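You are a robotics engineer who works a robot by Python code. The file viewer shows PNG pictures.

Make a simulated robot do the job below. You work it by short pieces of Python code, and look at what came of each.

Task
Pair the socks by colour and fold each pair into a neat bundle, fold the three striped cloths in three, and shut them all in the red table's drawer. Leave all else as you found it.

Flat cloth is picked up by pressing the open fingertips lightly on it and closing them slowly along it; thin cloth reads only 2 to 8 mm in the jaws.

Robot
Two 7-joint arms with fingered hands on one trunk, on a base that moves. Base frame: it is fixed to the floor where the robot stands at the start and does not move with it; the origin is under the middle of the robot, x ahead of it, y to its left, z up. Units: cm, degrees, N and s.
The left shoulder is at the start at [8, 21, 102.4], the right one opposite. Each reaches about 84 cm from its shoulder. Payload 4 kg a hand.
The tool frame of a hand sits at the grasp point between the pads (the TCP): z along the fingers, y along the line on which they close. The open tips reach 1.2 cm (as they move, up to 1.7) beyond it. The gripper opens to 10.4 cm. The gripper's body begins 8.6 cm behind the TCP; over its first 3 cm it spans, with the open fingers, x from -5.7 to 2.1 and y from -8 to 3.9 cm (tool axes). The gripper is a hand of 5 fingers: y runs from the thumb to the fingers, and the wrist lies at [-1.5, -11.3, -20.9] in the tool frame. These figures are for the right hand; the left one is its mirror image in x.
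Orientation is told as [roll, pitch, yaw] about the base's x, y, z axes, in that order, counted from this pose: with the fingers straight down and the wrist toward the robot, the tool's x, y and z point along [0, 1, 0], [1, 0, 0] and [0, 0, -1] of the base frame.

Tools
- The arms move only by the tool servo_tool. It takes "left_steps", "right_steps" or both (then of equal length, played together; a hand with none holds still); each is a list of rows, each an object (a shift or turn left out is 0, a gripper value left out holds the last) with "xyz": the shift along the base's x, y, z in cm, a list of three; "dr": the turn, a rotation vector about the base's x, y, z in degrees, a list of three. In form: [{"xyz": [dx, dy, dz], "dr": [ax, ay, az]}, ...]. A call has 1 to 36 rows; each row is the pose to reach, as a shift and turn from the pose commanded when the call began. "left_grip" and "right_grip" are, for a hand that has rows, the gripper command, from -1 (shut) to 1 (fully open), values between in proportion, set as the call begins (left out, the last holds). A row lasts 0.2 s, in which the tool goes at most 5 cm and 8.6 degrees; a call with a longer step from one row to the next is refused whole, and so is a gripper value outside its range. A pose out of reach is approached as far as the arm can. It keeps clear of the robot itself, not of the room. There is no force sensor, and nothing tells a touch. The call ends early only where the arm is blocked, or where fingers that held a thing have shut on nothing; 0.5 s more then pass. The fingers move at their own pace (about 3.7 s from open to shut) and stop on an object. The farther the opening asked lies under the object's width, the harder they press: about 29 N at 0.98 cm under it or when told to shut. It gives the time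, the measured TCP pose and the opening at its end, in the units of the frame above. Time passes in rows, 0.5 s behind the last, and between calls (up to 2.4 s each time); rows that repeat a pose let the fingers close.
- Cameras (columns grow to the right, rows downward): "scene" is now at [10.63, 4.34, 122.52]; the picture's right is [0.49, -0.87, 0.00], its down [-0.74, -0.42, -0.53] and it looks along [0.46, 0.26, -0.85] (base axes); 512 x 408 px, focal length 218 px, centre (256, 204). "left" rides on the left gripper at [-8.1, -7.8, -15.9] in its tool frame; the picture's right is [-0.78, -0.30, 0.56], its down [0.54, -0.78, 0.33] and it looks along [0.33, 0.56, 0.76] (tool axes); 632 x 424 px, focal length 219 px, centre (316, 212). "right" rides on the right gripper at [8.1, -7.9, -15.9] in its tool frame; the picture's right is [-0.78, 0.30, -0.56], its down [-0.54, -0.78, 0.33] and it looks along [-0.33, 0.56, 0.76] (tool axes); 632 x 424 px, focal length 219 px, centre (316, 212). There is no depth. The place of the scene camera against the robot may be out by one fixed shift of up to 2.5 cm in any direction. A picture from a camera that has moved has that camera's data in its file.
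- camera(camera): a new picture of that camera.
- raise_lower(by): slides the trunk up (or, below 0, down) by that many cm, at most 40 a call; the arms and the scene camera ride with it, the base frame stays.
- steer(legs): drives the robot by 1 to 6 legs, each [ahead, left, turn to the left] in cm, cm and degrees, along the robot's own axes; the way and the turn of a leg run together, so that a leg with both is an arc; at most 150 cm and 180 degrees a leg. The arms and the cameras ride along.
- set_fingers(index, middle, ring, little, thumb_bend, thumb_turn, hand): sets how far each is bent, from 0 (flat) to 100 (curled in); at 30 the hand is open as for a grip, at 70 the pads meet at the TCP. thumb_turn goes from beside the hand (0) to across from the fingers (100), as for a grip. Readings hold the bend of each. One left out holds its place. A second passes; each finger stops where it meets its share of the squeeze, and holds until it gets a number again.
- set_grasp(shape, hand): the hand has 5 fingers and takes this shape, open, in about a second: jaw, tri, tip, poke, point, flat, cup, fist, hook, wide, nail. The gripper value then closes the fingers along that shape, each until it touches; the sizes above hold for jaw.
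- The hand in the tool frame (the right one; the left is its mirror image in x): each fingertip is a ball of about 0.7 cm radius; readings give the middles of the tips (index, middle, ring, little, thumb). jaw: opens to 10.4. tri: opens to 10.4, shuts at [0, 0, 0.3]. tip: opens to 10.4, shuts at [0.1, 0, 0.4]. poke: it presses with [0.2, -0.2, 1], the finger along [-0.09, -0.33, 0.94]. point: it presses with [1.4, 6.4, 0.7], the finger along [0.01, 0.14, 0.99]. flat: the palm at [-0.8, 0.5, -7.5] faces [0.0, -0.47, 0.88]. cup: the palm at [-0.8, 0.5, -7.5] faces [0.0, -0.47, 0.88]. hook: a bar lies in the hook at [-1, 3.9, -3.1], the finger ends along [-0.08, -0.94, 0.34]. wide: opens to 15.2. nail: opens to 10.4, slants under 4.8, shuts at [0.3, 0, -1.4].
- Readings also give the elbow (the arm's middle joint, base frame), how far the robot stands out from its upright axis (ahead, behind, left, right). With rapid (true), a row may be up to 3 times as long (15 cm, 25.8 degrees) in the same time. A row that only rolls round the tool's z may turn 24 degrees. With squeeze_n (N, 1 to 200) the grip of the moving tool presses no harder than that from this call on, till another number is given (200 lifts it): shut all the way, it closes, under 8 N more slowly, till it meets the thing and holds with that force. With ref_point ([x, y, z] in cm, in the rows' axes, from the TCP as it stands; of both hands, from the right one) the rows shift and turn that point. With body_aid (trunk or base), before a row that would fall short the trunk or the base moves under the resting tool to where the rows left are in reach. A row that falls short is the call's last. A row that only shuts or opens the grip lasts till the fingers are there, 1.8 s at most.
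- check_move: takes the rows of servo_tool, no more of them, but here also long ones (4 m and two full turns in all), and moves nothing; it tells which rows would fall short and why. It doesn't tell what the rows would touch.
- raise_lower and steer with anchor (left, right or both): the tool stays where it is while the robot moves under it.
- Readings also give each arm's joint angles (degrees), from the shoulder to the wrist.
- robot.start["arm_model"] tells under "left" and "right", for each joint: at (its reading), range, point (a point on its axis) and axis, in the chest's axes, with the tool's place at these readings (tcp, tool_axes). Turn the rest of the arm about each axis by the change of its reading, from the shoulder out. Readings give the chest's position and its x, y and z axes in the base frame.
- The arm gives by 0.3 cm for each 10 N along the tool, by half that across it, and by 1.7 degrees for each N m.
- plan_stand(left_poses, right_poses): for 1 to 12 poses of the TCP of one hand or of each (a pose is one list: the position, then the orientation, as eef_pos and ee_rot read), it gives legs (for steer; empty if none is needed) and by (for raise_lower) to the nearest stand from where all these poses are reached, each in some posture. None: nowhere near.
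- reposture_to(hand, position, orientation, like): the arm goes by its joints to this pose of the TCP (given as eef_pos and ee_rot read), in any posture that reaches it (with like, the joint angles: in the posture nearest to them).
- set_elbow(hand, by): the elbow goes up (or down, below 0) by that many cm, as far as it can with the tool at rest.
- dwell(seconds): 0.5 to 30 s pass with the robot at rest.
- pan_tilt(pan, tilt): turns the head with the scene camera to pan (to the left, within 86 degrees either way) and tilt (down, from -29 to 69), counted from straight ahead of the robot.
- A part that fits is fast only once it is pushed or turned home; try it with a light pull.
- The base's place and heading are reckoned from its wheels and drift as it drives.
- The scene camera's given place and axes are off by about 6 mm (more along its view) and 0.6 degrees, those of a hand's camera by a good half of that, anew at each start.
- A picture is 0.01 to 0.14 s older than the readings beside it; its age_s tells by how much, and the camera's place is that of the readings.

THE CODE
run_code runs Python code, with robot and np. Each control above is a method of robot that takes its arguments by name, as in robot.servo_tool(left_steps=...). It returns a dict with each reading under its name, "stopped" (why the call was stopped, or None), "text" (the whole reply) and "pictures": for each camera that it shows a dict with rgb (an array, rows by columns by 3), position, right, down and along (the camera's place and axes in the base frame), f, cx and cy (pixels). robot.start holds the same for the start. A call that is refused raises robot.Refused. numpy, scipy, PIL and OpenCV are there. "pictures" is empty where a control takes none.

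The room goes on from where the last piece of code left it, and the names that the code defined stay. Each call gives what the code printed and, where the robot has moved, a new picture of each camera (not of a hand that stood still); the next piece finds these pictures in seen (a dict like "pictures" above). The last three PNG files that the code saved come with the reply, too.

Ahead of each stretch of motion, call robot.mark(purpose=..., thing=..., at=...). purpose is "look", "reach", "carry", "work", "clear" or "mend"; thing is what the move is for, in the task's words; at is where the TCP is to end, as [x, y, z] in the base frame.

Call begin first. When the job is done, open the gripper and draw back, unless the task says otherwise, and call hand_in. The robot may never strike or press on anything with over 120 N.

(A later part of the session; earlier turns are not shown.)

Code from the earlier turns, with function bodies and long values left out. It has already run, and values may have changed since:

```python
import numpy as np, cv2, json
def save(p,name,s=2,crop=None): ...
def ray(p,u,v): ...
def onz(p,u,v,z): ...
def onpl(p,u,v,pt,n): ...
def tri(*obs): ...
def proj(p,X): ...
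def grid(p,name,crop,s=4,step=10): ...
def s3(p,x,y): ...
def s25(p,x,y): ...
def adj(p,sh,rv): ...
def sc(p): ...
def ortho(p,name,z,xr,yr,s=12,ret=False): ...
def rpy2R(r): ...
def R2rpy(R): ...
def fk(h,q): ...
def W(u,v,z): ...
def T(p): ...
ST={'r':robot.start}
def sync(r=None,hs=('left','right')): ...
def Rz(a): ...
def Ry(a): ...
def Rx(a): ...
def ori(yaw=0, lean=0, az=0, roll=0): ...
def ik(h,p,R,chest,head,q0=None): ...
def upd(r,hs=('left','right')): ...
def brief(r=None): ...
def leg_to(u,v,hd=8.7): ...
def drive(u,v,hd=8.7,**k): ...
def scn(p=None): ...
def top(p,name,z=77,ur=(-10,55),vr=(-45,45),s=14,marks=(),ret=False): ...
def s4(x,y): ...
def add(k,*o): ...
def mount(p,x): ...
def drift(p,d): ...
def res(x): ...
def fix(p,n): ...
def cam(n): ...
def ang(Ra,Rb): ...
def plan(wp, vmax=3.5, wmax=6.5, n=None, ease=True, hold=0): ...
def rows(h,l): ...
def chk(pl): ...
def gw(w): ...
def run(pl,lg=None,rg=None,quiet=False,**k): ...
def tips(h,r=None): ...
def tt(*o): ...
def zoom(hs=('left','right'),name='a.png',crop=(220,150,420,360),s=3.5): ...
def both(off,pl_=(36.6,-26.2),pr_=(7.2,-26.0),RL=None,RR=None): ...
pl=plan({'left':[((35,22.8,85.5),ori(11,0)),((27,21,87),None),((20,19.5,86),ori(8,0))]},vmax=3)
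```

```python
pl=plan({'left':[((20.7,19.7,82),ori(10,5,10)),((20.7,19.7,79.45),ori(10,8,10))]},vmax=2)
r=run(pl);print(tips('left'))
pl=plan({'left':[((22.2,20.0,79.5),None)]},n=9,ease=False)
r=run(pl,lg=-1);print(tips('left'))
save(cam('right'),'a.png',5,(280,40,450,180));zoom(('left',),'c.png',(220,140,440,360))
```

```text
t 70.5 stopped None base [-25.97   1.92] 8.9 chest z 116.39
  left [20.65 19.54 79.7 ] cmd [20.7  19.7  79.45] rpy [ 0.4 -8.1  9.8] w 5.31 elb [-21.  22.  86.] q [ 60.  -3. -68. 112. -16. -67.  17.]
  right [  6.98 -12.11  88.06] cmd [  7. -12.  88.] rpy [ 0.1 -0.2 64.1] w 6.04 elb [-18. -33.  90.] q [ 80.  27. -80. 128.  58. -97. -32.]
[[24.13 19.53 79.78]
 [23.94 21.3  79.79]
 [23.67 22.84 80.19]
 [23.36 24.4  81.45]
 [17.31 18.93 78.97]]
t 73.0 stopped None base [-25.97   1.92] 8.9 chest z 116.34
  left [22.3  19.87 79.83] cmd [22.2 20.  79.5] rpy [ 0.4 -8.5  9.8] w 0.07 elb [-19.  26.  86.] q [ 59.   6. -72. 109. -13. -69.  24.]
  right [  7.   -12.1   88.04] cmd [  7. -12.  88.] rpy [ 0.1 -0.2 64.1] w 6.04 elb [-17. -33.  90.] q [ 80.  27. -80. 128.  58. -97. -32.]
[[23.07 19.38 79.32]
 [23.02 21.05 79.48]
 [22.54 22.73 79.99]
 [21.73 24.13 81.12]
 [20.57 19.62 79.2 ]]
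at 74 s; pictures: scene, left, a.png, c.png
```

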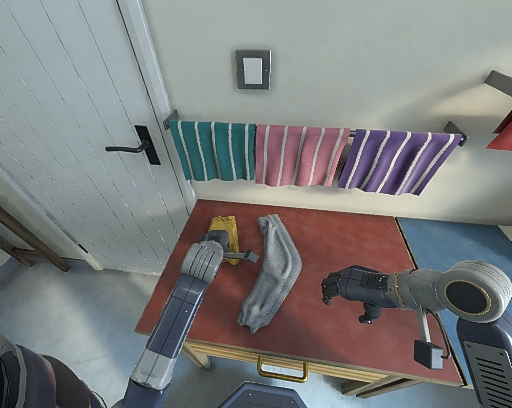

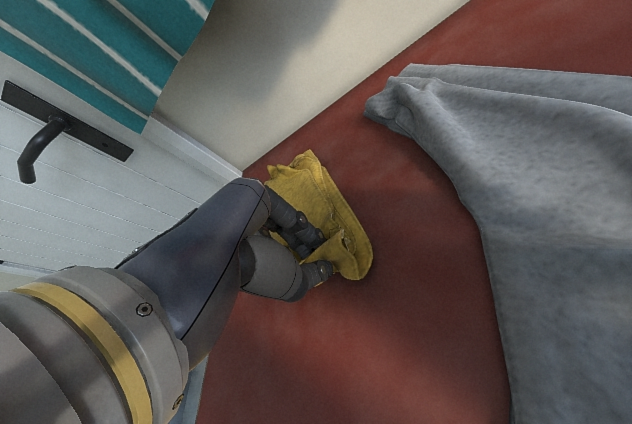

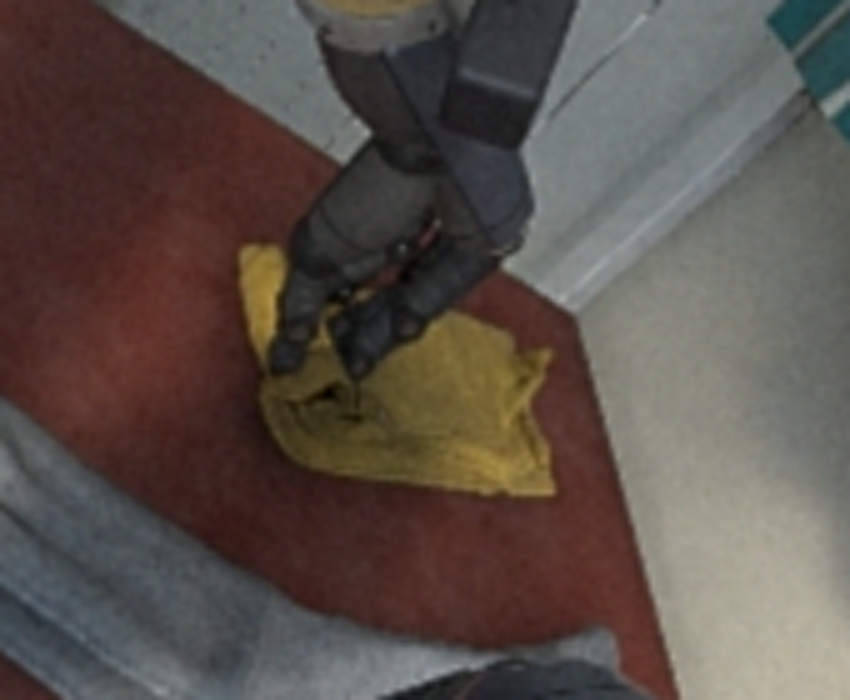

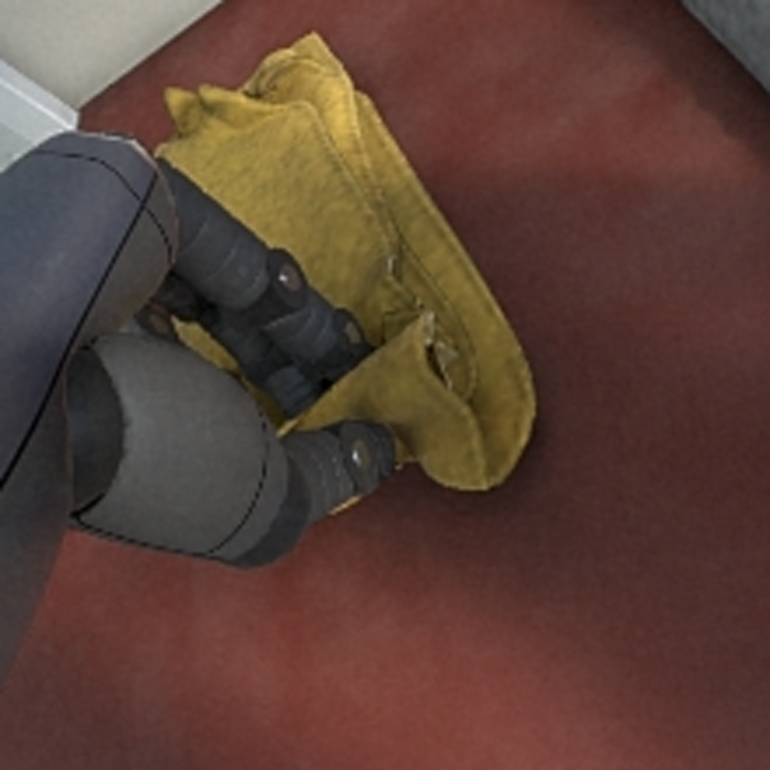

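```python
robot.mark(purpose="work",thing="yellow socks",at=list(W(37.5,24,81.5)))
pl=plan({'left':[((23.2,20.3,83.3),ori(11,3,11)),((27,21.2,86),ori(13,-3,13)),((32,22.5,86),ori(15,-9,15)),((36.3,23.6,83),ori(17,-14,17))]},vmax=1.8)
r=run(pl)
save(cam('right'),'a.png',5,(280,40,450,180));zoom(('left',),'c.png',(220,140,480,400))
```

```text
t 76.6 stopped None base [-25.97   1.92] 8.9 chest z 116.36
  left [36.32 23.49 82.98] cmd [36.3 23.6 83. ] rpy [ 0.3 13.8 16.8] w 0.0 elb [ 3. 33. 98.] q [ 23.  54. -46.  63.  24. -84.  34.]
  right [  7.01 -12.06  88.06] cmd [  7. -12.  88.] rpy [ 0.1 -0.1 64.1] w 6.04 elb [-18. -33.  90.] q [ 80.  27. -80. 128.  58. -97. -32.]
at 79 s; pictures: scene, left, a.png, c.png
```

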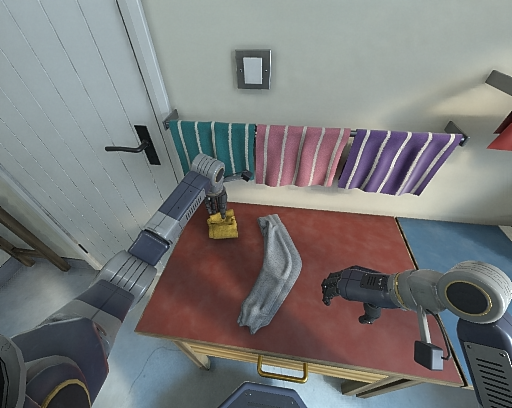

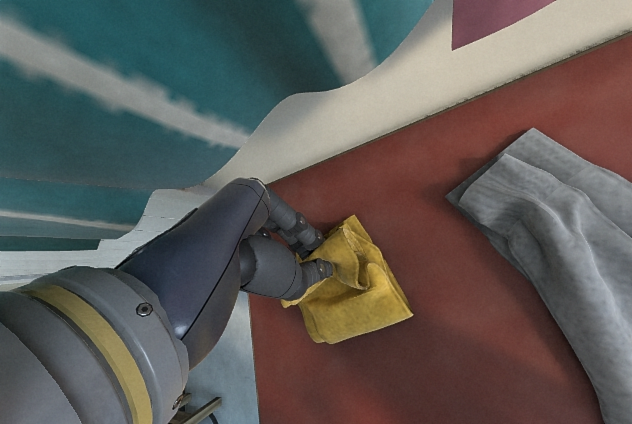

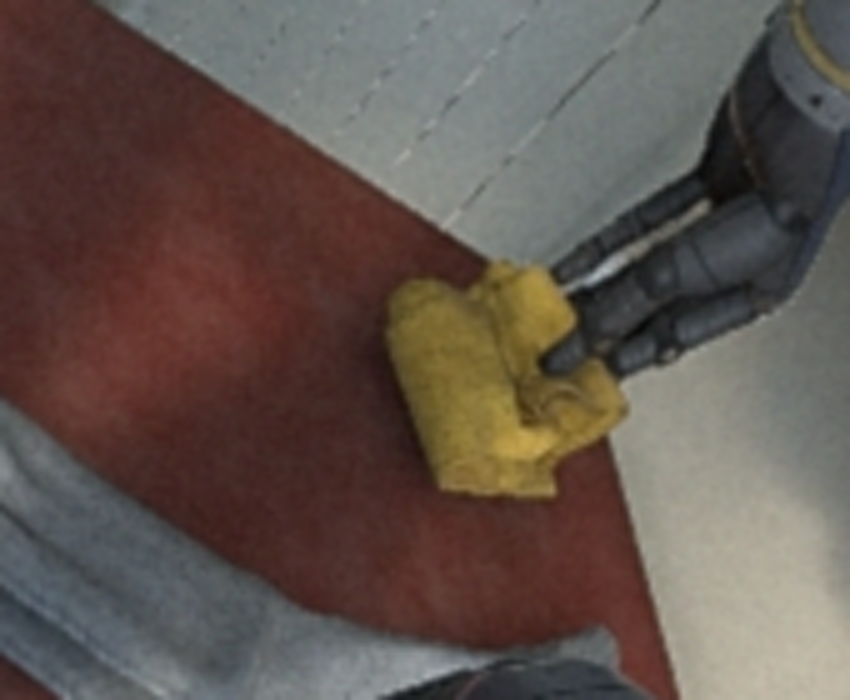

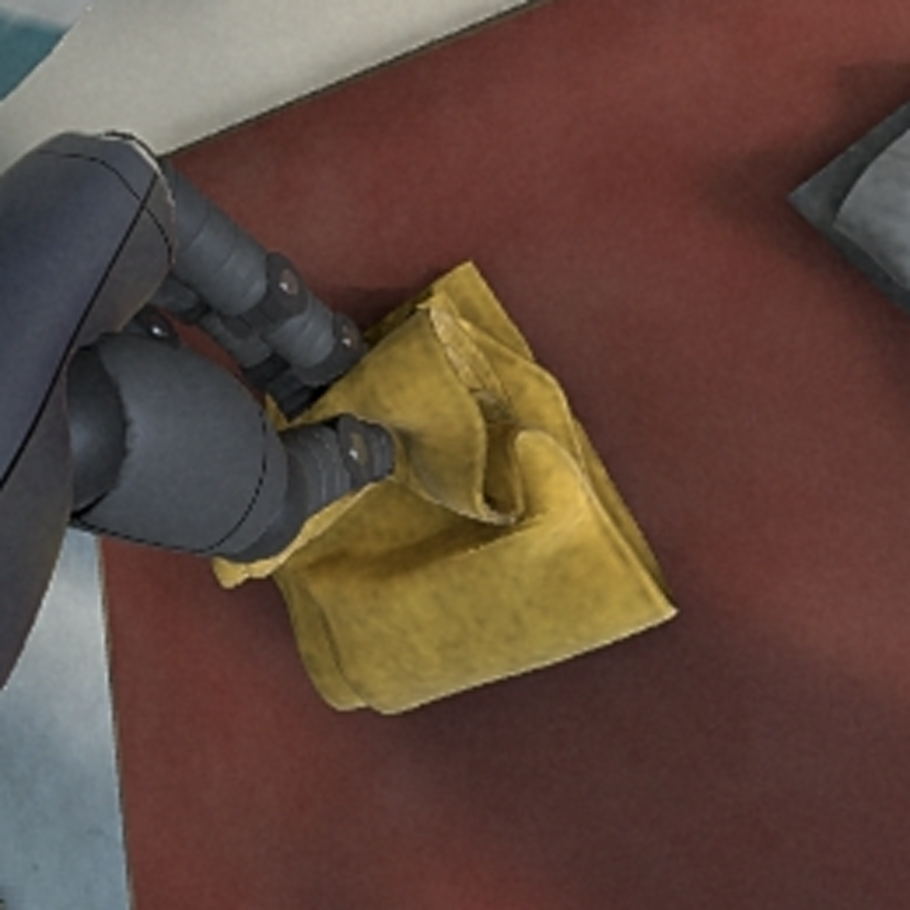

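```python
pl=plan({'left':[((37.4,23.9,81.5),ori(17,-9,17))]},n=4)
run(pl,quiet=True)
robot.mark(purpose="clear",thing="yellow socks",at=list(W(24,20,88)))
pl=plan({'left':[((38.4,24.2,81.5),ori(17,-3,17))]},n=6)
r=run(pl,lg=gw(4),quiet=True)
pl=plan({'left':[((36.5,23.8,86),ori(15,4,15)),((28,21,88),ori(5)),((20,18,88),ori(-5))]},vmax=3)
r=run(pl,lg=gw(5.5))
save(cam('right'),'a.png',5,(280,40,450,180));top(cam('left'),'b.png',79,ur=(15,50),vr=(0,40),s=22);zoom(('left',),'c.png',(200,60,460,360))
```

```text
t 87.8 stopped None base [-25.97   1.92] 8.9 chest z 116.38
  left [19.97 17.91 88.03] cmd [20. 18. 88.] rpy [ 0.2 -0.2 -5.1] w 5.48 elb [-10.  34.  90.] q [ 47.  29. -63. 117.  16. -93.  22.]
  right [  7.02 -12.07  88.04] cmd [  7. -12.  88.] rpy [ 0.1 -0.1 64.1] w 6.04 elb [-18. -33.  90.] q [ 80.  27. -80. 128.  58. -97. -32.]
at 88 s; pictures: scene, left, a.png, b.png, c.png
```

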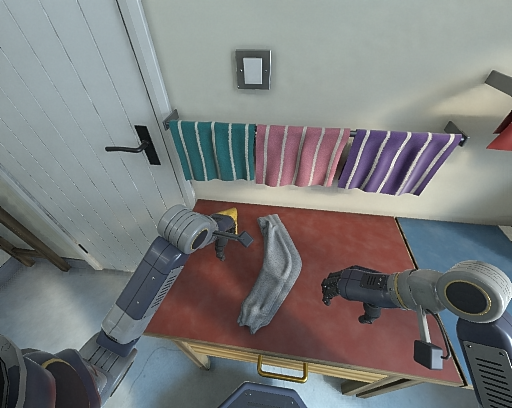

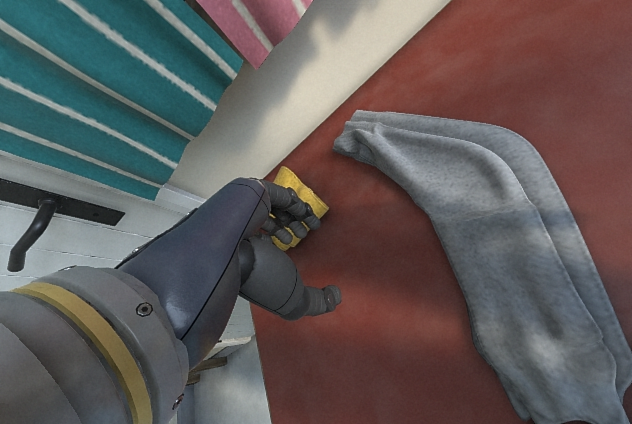

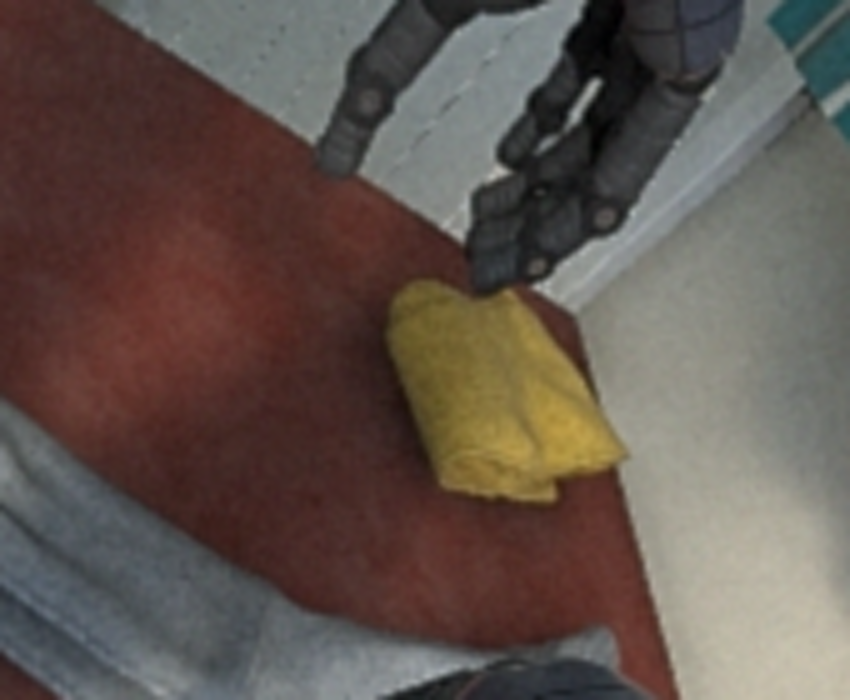

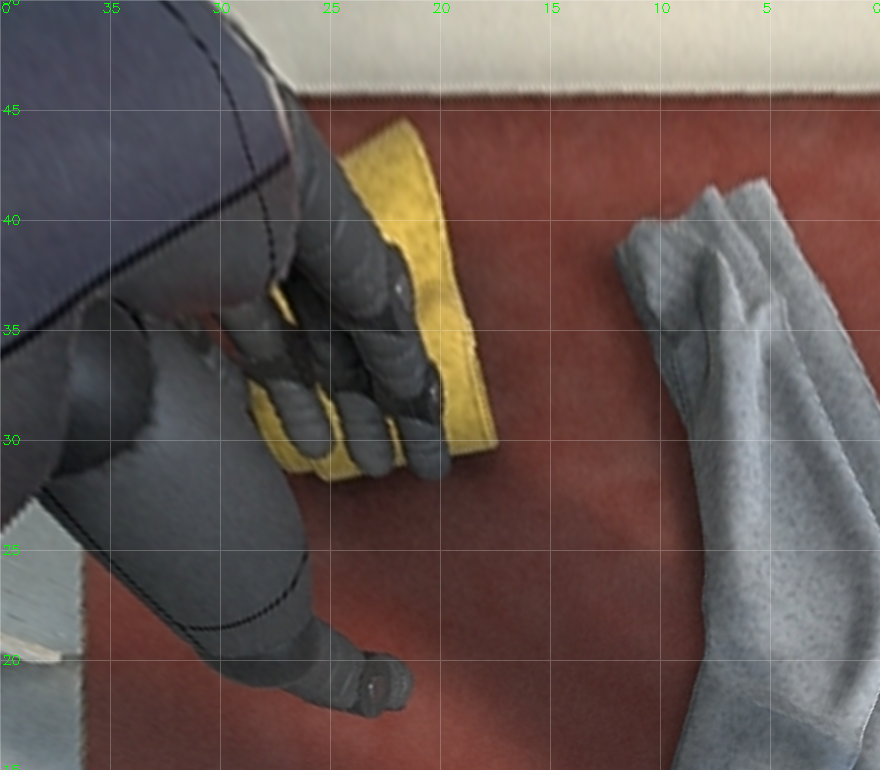

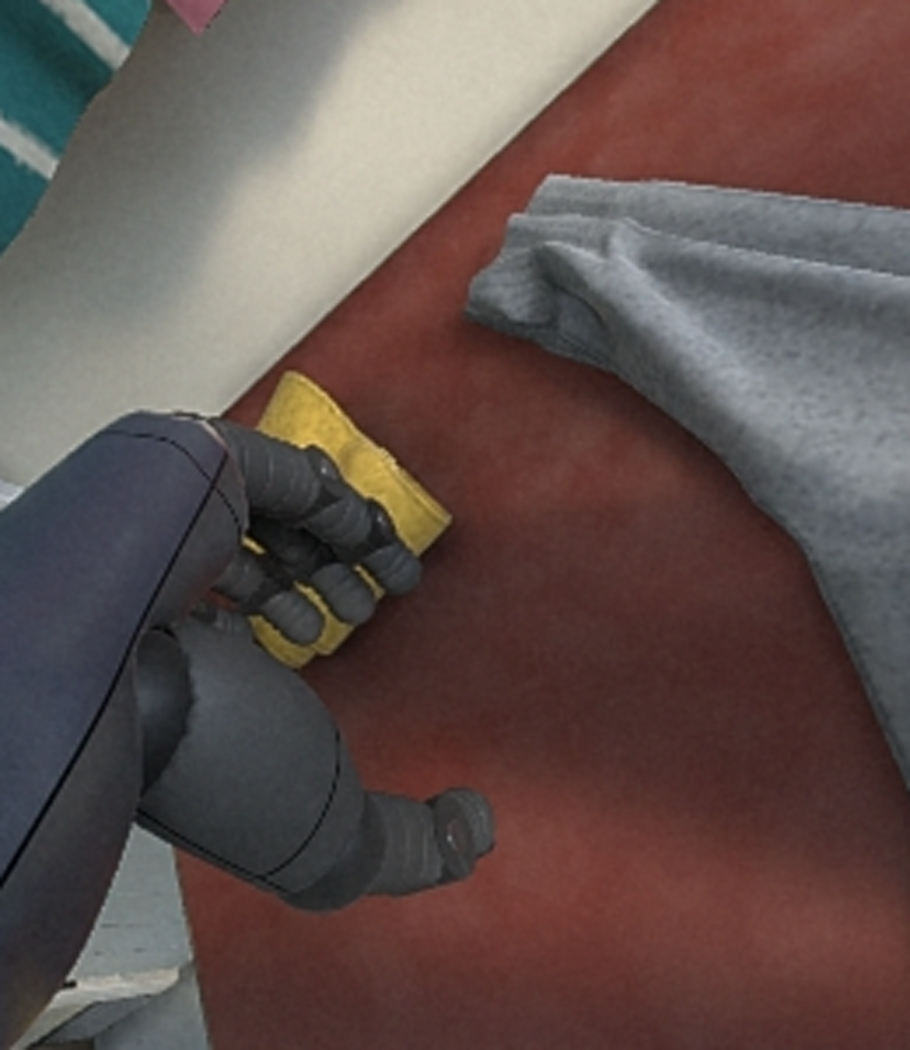

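```python
Rp=ori(-24,6,-24)
pl=plan({'left':[((10,13,86),ori(-17,3,-24)),((4.6,9.0,81.5),Rp),((4.6,9.0,79),None)]},vmax=2.6);chk(pl)
pl=plan({'right':[((6,2,86),ori(10,3,-24)),((4.6,9.0,81.5),Rp),((4.6,9.0,79),None)]},vmax=2.6);chk(pl)
ch=np.array(ST['r']['chest position'])
for h in('left','right'):
    q,e,pts=ik(h,W(4.6,9,79),Rp,ch,8.9);print(h,q.round(0),e,T(pts[3]))
top(cam('scene'),'b.png',78.2,ur=(-5,50),vr=(-15,35),s=18)
```

```text
every row is in reach
left fingertips at the last pose, as now bent (base frame): [[51.5, 33.2, 79.0], [52.0, 34.8, 79.0], [52.5, 36.4, 79.4], [53.0, 37.9, 80.6], [45.1, 35.6, 78.4]]
every row is in reach
right fingertips at the last pose, as now bent (base frame): [[52.1, 34.3, 79.0], [51.7, 32.7, 79.0], [51.3, 31.1, 79.4], [51.0, 29.5, 80.7], [44.8, 35.7, 78.3]]
left [ 14. -35. -28. 129.  -2. -56. -20.] 0.000802853130966182 [-36.42  19.2   92.86]
right [  67.  -22. -130.   94.  -60.  -98.   74.] 0.0009470503058736392 [-23.13 -10.82  88.01]
at 88 s; pictures: scene, b.png
```

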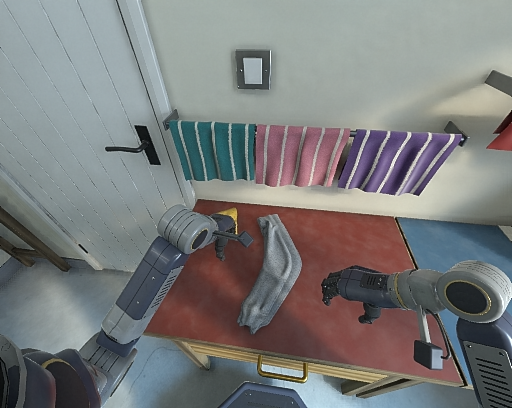

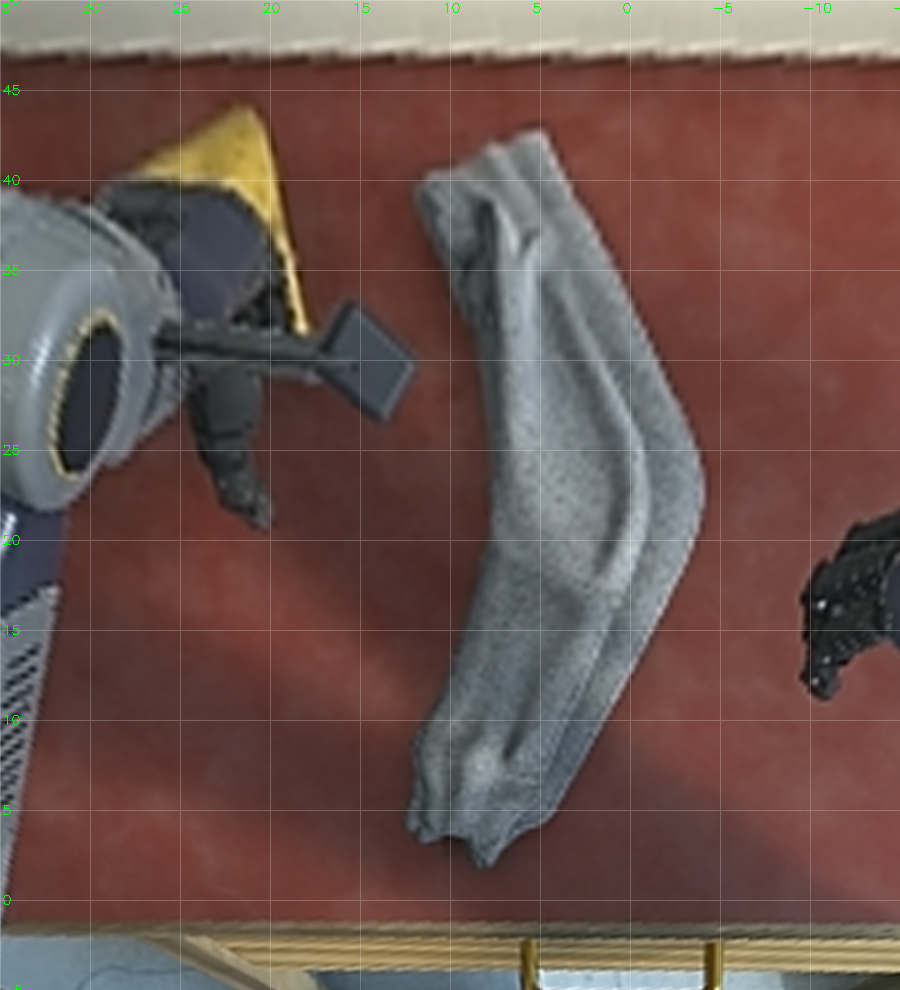

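```python
robot.mark(purpose="reach",thing="grey socks' toes",at=list(W(5.6,7.7,79)))
pl=plan({'left':[((11,12,86),ori(-17,3,-24)),((5.6,7.7,81.5),Rp),((5.6,7.7,78.95),None)]},vmax=2.6)
r=run(pl,lg=gw(5));print(tips('left'))
pl=plan({'left':[((6.0,7.5,78.95),None)]},n=9,ease=False)
r=run(pl,lg=-1);print(tips('left'))
robot.mark(purpose="work",thing="grey socks",at=list(W(36.5,6,82)))
pl=plan({'left':[((6.8,7.3,83),None),((10,6.2,88),ori(-17,0))]},vmax=2.2)
r=run(pl)
save(cam('right'),'a.png',4,(200,0,450,250));zoom(('left',),'c.png',(180,100,420,380))
```

```text
t 91.0 stopped None base [-25.97   1.92] 8.9 chest z 116.43
  left [ 5.45  7.56 79.48] cmd [ 5.6   7.7  78.95] rpy [  0.1  -5.7 -23.8] w 5.05 elb [-35.  16.  93.] q [ 24. -35. -39. 128.  -6. -58. -22.]
  right [  6.93 -12.13  88.05] cmd [  7. -12.  88.] rpy [ 0.  -0.2 64.1] w 6.04 elb [-18. -33.  90.] q [ 80.  27. -81. 128.  58. -97. -33.]
[[ 8.19  5.76 79.47]
 [ 8.99  7.32 79.46]
 [ 9.54  8.7  79.78]
 [10.18 10.16 81.04]
 [ 2.54  8.88 79.03]]
t 95.2 stopped None base [-25.97   1.92] 8.9 chest z 116.4
  left [ 5.94  7.39 79.34] cmd [ 6.    7.5  78.95] rpy [  0.2  -5.9 -23.8] w 0.0 elb [-35.  16.  92.] q [ 25. -34. -39. 127.  -7. -58. -21.]
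  right [  6.94 -12.11  88.07] cmd [  7. -12.  88.] rpy [ 0.1 -0.2 64.1] w 6.04 elb [-18. -33.  90.] q [ 80.  27. -80. 128.  58. -97. -32.]
[[ 5.63  6.91 79.02]
 [ 6.22  8.47 79.01]
 [ 7.    9.84 79.39]
 [ 7.72 11.19 80.63]
 [ 4.43  8.   79.01]]
t 97.2 stopped None base [-25.97   1.92] 8.9 chest z 116.4
  left [ 9.95  6.04 87.97] cmd [10.   6.2 88. ] rpy [  0.1   0.1 -17. ] w 0.0 elb [-12.  29.  88.] q [  30.   17.  -71.  128.   -0. -100.   28.]
  right [  7.01 -12.11  88.04] cmd [  7. -12.  88.] rpy [ 0.1 -0.2 64.1] w 6.04 elb [-18. -33.  90.] q [ 80.  27. -80. 128.  58. -97. -32.]
at 97 s; pictures: scene, left, a.png, c.png
```

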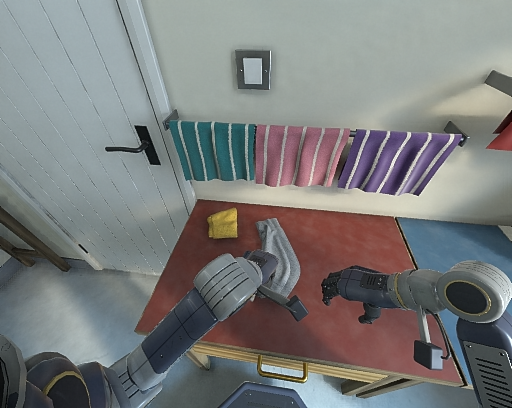

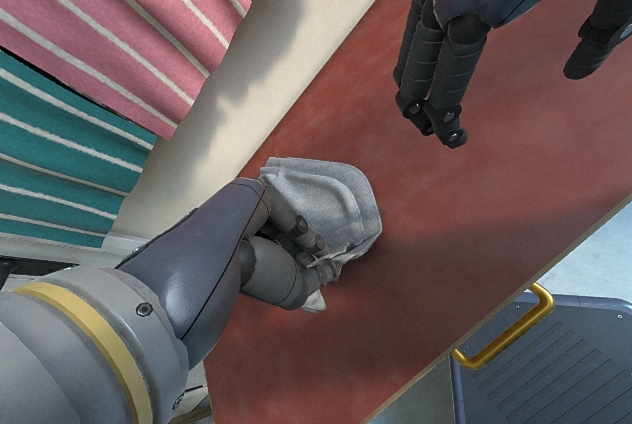

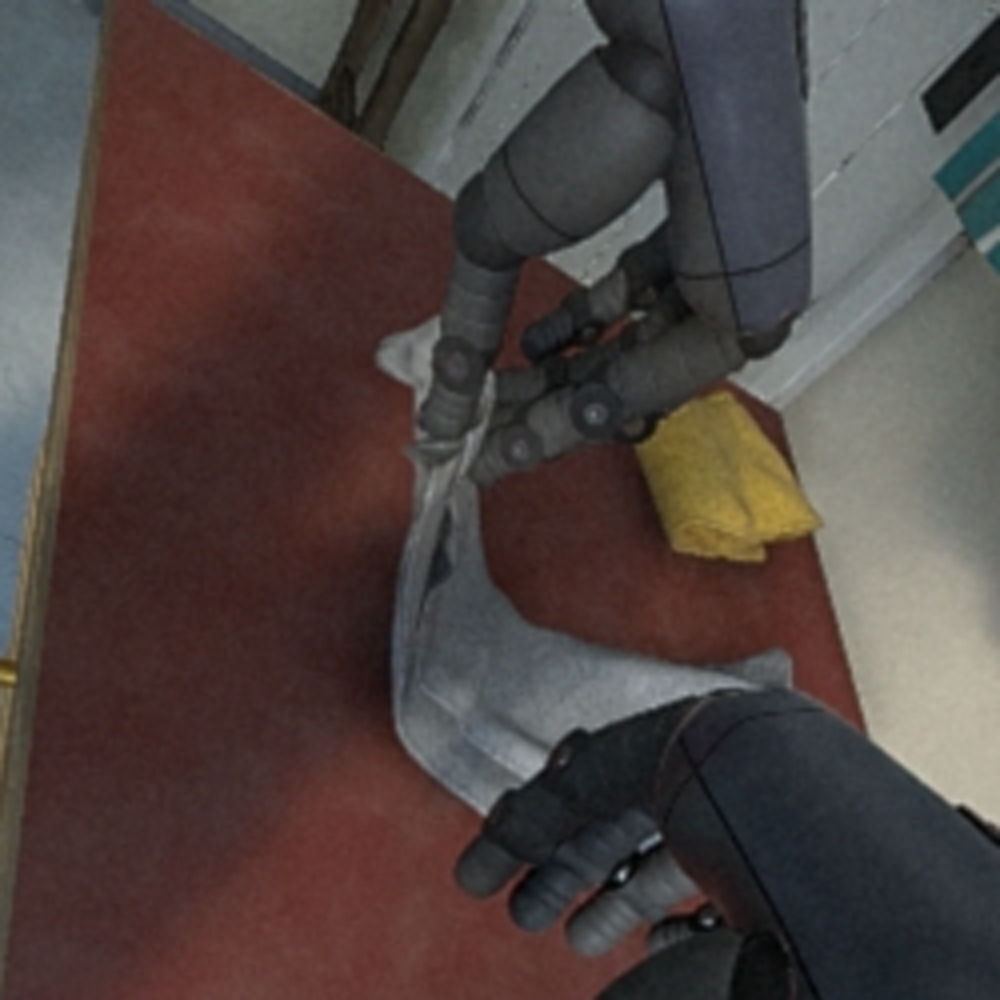

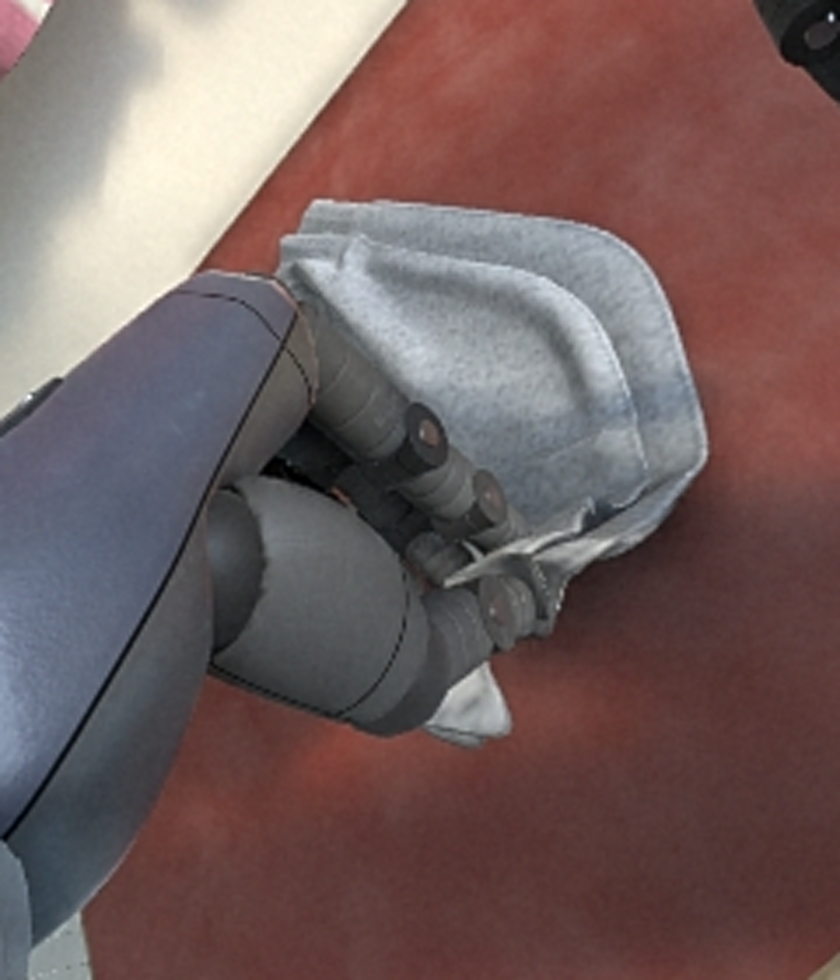

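```python
pl=plan({'left':[((16,4.2,90.7),ori(-6,-3)),((23.5,3.4,90.2),ori(5,-6)),((30.3,4.3,86.3),ori(13,-9)),((35.2,5.9,81.5),ori(18,-10,18))]},vmax=2.6)
r=run(pl)
zoom(('left',),'a.png',(220,100,520,400),2.5)
robot.mark(purpose="clear",thing="grey socks",at=list(W(30,5,87)))
pl=plan({'left':[((36.2,6.2,81.2),ori(18,-4,18))]},n=6)
r=run(pl,lg=gw(4),quiet=True)
robot.mark(purpose="reach",thing="grey socks' heel fold",at=list(W(20,2,85)))
pl=plan({'left':[((34.3,5.7,85.5),ori(16,0)),((26,3.5,87),None),((19.5,1.8,86),ori(10,0))]},vmax=3)
r=run(pl,lg=gw(5.5))
top(cam('left'),'b.png',79,ur=(10,50),vr=(-15,25),s=22);zoom(('left',),'c.png',(200,60,460,360))
```

```text
t 101.0 stopped None base [-25.97   1.92] 8.9 chest z 116.42
  left [35.22  5.77 81.45] cmd [35.2  5.9 81.5] rpy [ 0.3 10.2 18.1] w 0.0 elb [ 5. 24. 97.] q [ -2.  53. -43.  58.  12. -85.  55.]
  right [  7.02 -12.11  88.04] cmd [  7. -12.  88.] rpy [ 0.1 -0.2 64.1] w 6.04 elb [-18. -33.  90.] q [ 80.  27. -81. 128.  58. -97. -33.]
t 106.0 stopped None base [-25.97   1.92] 8.9 chest z 116.44
  left [19.52  1.76 85.97] cmd [19.5  1.8 86. ] rpy [ 0.1 -0.1 10.2] w 5.35 elb [-2. 25. 92.] q [   2.   36.  -57.  101.   -4. -104.   62.]
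  right [  7.03 -12.11  88.03] cmd [  7. -12.  88.] rpy [ 0.1 -0.1 64.1] w 6.04 elb [-18. -33.  90.] q [ 80.  27. -81. 128.  58. -97. -33.]
at 106 s; pictures: scene, left, a.png, b.png, c.png
```

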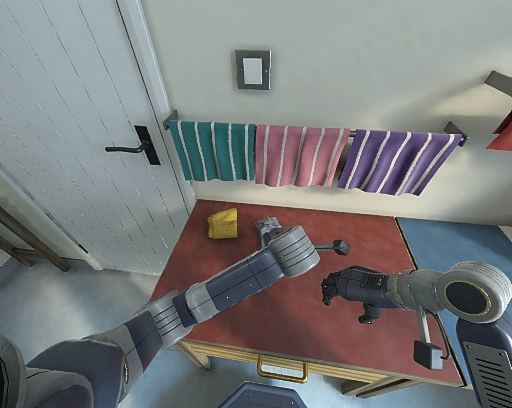

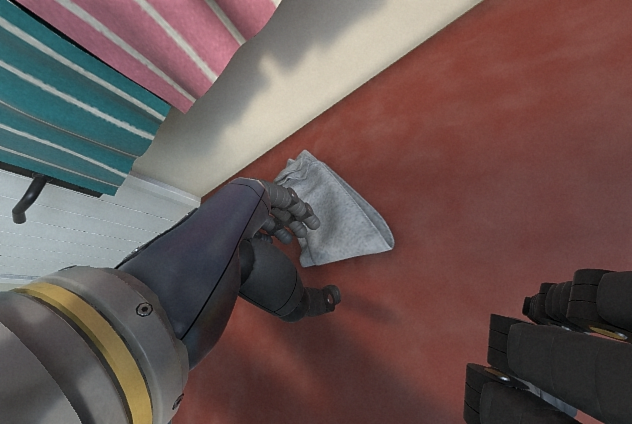

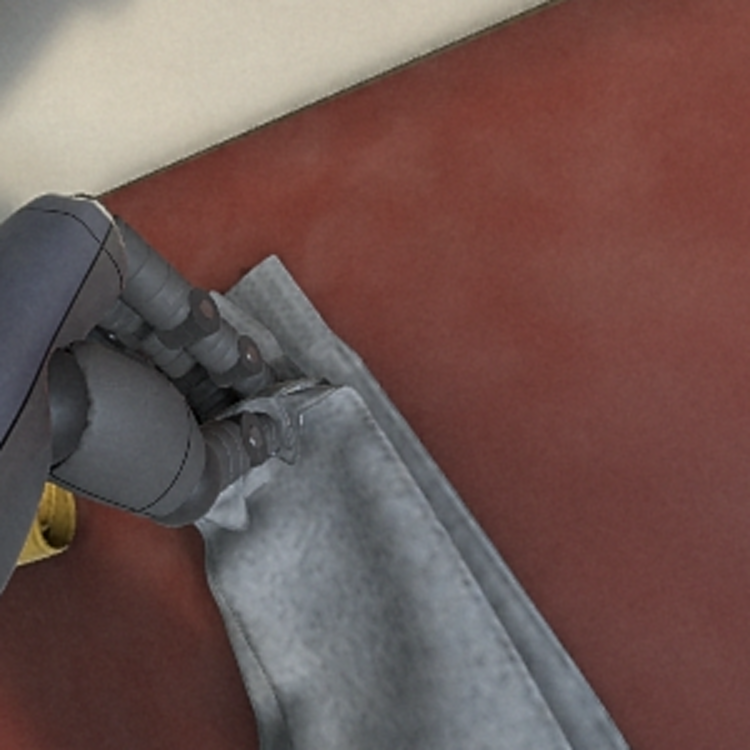

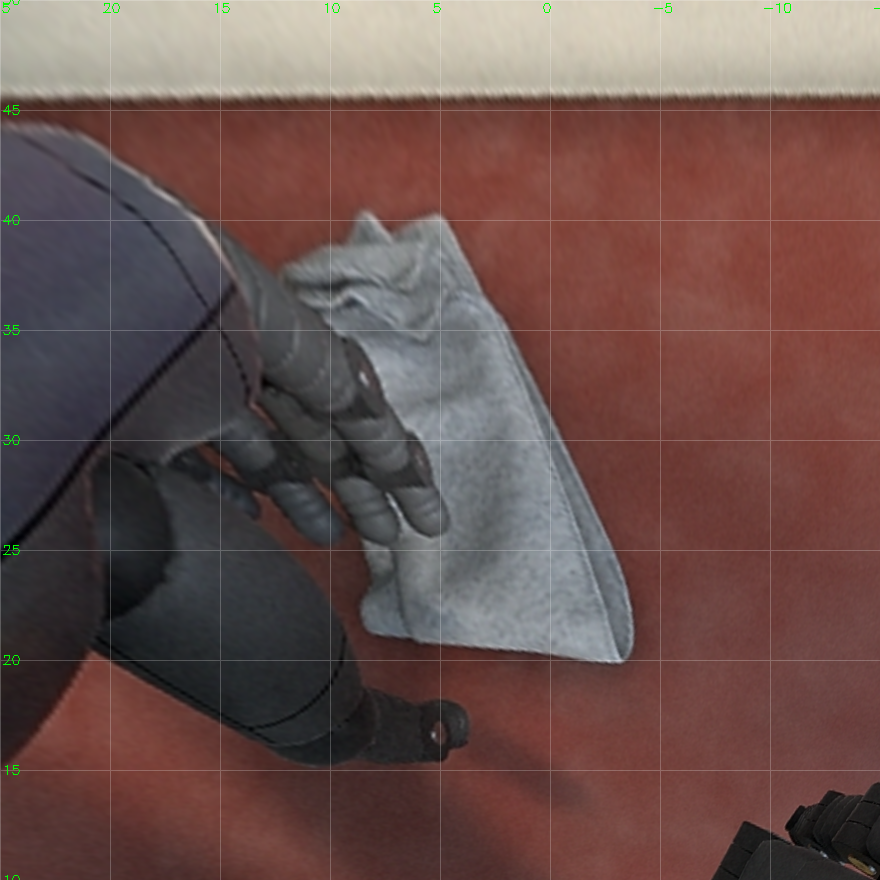

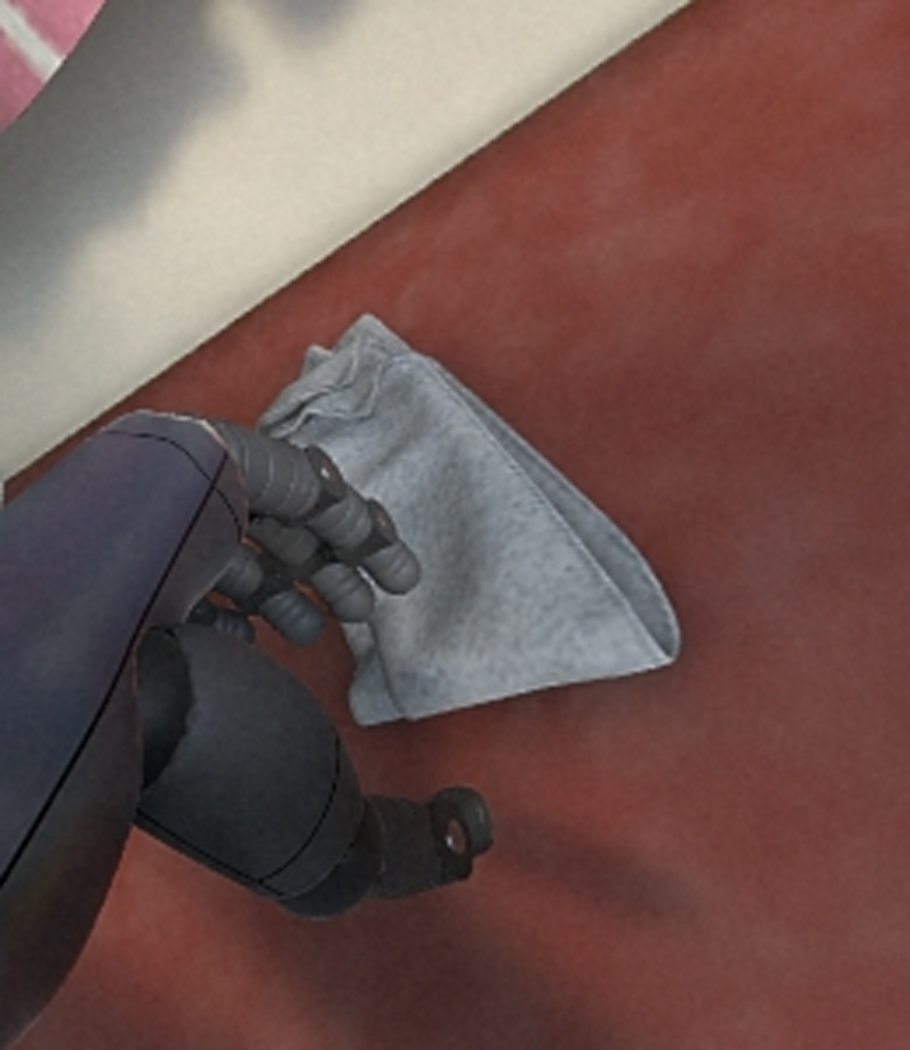

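```python
pl=plan({'left':[((21,2.1,84.5),ori(9,3,9)),((21.7,2.2,82),ori(9,6,9)),((21.7,2.2,79.45),ori(9,8,9))],
         'right':[((7,-21,89),ori(58)),((8,-24,90),ori(54)),((8.5,-25,90.5),ori(52))]},vmax=2.2)
r=run(pl);print(tips('left'))
pl=plan({'left':[((23.2,2.45,79.5),None)]},n=9,ease=False)
r=run(pl,lg=-1);print(tips('left'))
zoom(('left',),'a.png',(220,140,440,360))
robot.mark(purpose="work",thing="grey socks",at=list(W(36,6.6,81.5)))
pl=plan({'left':[((24.1,2.7,83.2),ori(11,3,11)),((27.5,3.7,85.8),ori(15,-2,15)),((31.5,5,85.6),ori(20,-7,20)),((34.8,6.2,83),ori(24,-9,24)),((35.8,6.6,81.6),ori(25,-7,25))]},vmax=1.8)
r=run(pl)
zoom(('left',),'c.png',(220,140,480,400));save(cam('right'),'b.png',4,(250,0,480,220))
```

```text
t 108.2 stopped None base [-25.97   1.92] 8.9 chest z 116.38
  left [21.65  2.08 79.68] cmd [21.7   2.2  79.45] rpy [ 0.2 -7.8  8.9] w 5.35 elb [-6. 27. 89.] q [  8.  27. -64.  95. -17. -87.  64.]
  right [  8.49 -25.13  90.51] cmd [  8.5 -25.   90.5] rpy [ 0.2 -0.3 51.9] w 6.04 elb [-20. -36.  92.] q [  91.   36.  -66.  120.   73. -102.  -39.]
[[25.13  2.03 79.74]
 [24.92  3.75 79.8 ]
 [24.68  5.21 80.09]
 [24.46  6.92 81.45]
 [18.23  1.54 78.93]]
t 110.5 stopped None base [-25.97   1.92] 8.9 chest z 116.36
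  left [23.29  2.37 79.81] cmd [23.2   2.45 79.5 ] rpy [ 0.3 -8.3  8.9] w 0.0 elb [-5. 27. 90.] q [  8.  28. -63.  93. -16. -86.  64.]
  right [  8.49 -25.12  90.52] cmd [  8.5 -25.   90.5] rpy [ 0.2 -0.3 51.9] w 6.04 elb [-20. -36.  92.] q [  91.   36.  -65.  120.   73. -102.  -39.]
[[24.15  1.89 79.35]
 [23.91  3.55 79.45]
 [23.12  5.07 79.75]
 [22.74  6.59 80.97]
 [22.02  2.11 79.17]]
t 114.2 stopped None base [-25.97   1.92] 8.9 chest z 116.43
  left [35.77  6.46 81.58] cmd [35.8  6.6 81.6] rpy [ 0.1  7.4 24.9] w 0.0 elb [ 5. 23. 97.] q [ -2.  53. -44.  58.   8. -86.  62.]
  right [  8.5  -25.11  90.53] cmd [  8.5 -25.   90.5] rpy [ 0.2 -0.3 51.9] w 6.04 elb [-20. -36.  92.] q [  92.   36.  -66.  120.   73. -102.  -39.]
at 116 s; pictures: scene, right, left, a.png, c.png, b.png
```

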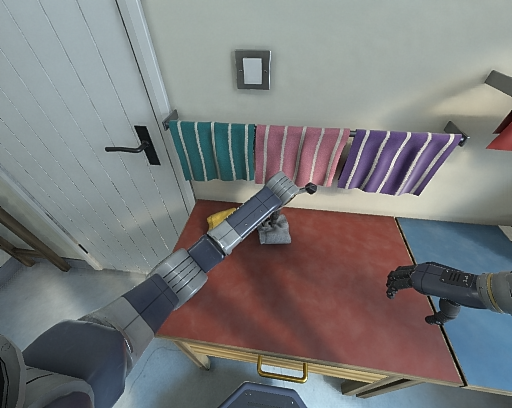

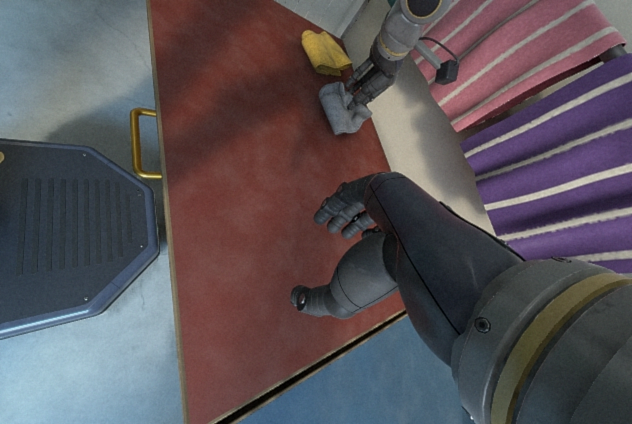

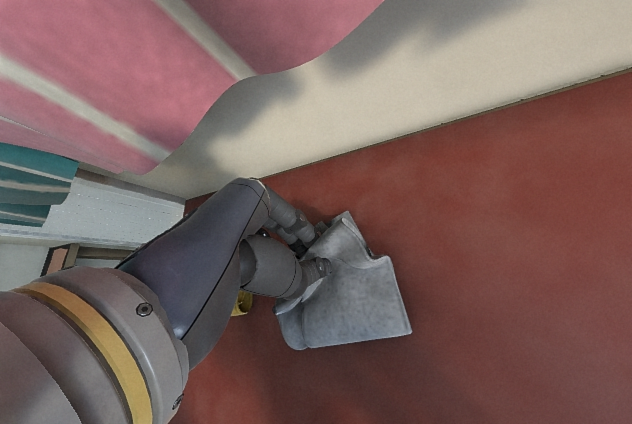

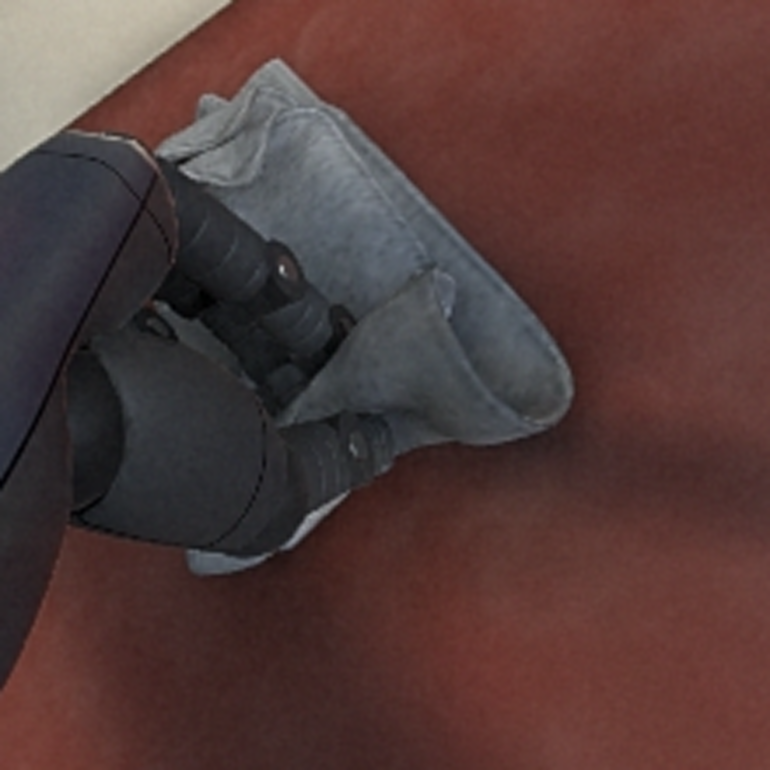

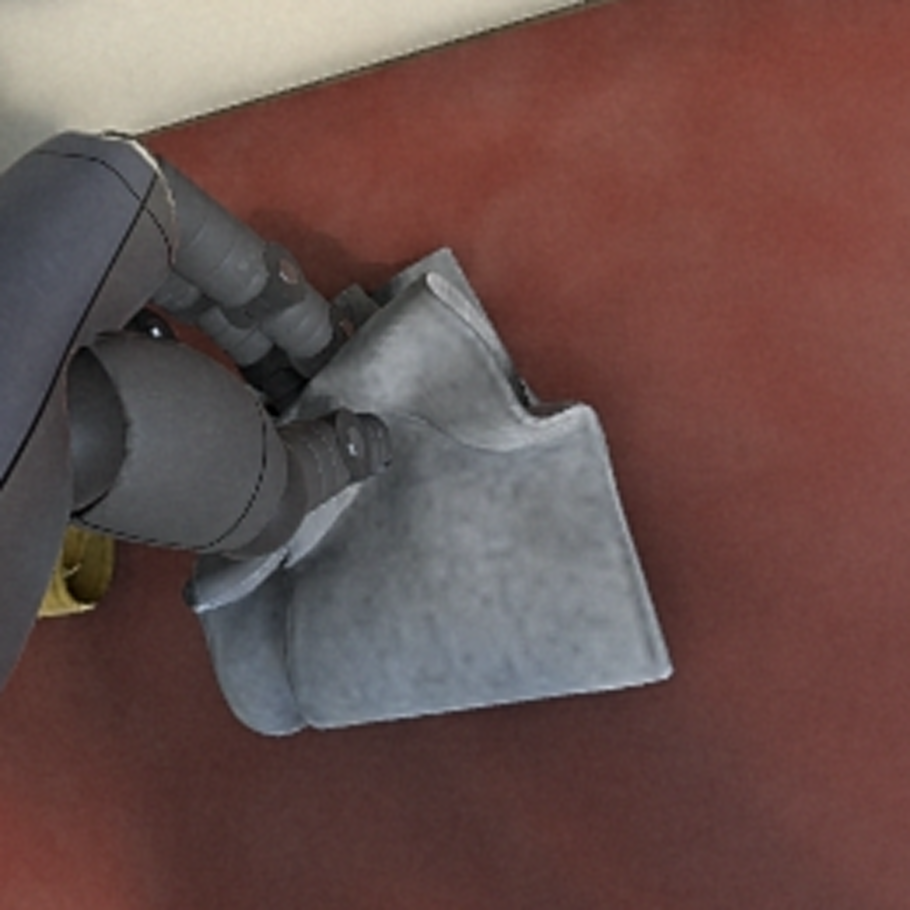

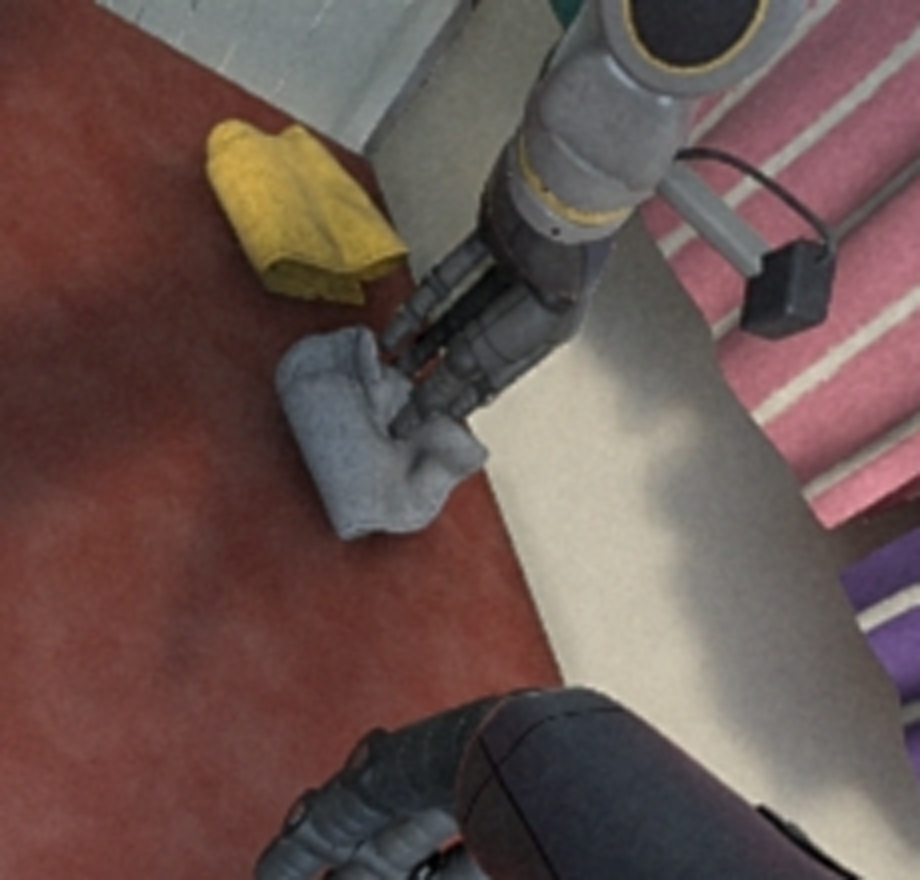

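```python
robot.mark(purpose="clear",thing="grey socks",at=list(W(20,16,98)))
pl=plan({'left':[((36.9,7.0,81.5),ori(25,-2,25))]},n=6)
r=run(pl,lg=gw(4),quiet=True)
pl=plan({'left':[((35,6.6,86),ori(20,5,20)),((26,10,91),ori(0,15)),((20,16,98),ori(-15,25))]},vmax=3.3)
r=run(pl,lg=gw(4.5))
S5=cam('scene');top(S5,'b.png',79.5,ur=(15,50),vr=(-15,40),s=20);save(cam('right'),'a.png',4,(250,0,632,270));save(cam('left'),'c.png',2.2)
```

```text
t 121.7 stopped None base [-25.97   1.92] 8.9 chest z 116.37
  left [19.99 15.91 97.97] cmd [20. 16. 98.] rpy [  7.2 -23.9 -16.5] w 4.49 elb [-12.  33.  89.] q [ 50.  26. -65. 133.   9. -82.  13.]
  right [  8.52 -25.07  90.53] cmd [  8.5 -25.   90.5] rpy [ 0.2 -0.3 51.9] w 6.04 elb [-20. -36.  92.] q [  91.   36.  -65.  120.   73. -102.  -39.]
at 122 s; pictures: scene, left, b.png, a.png, c.png
```

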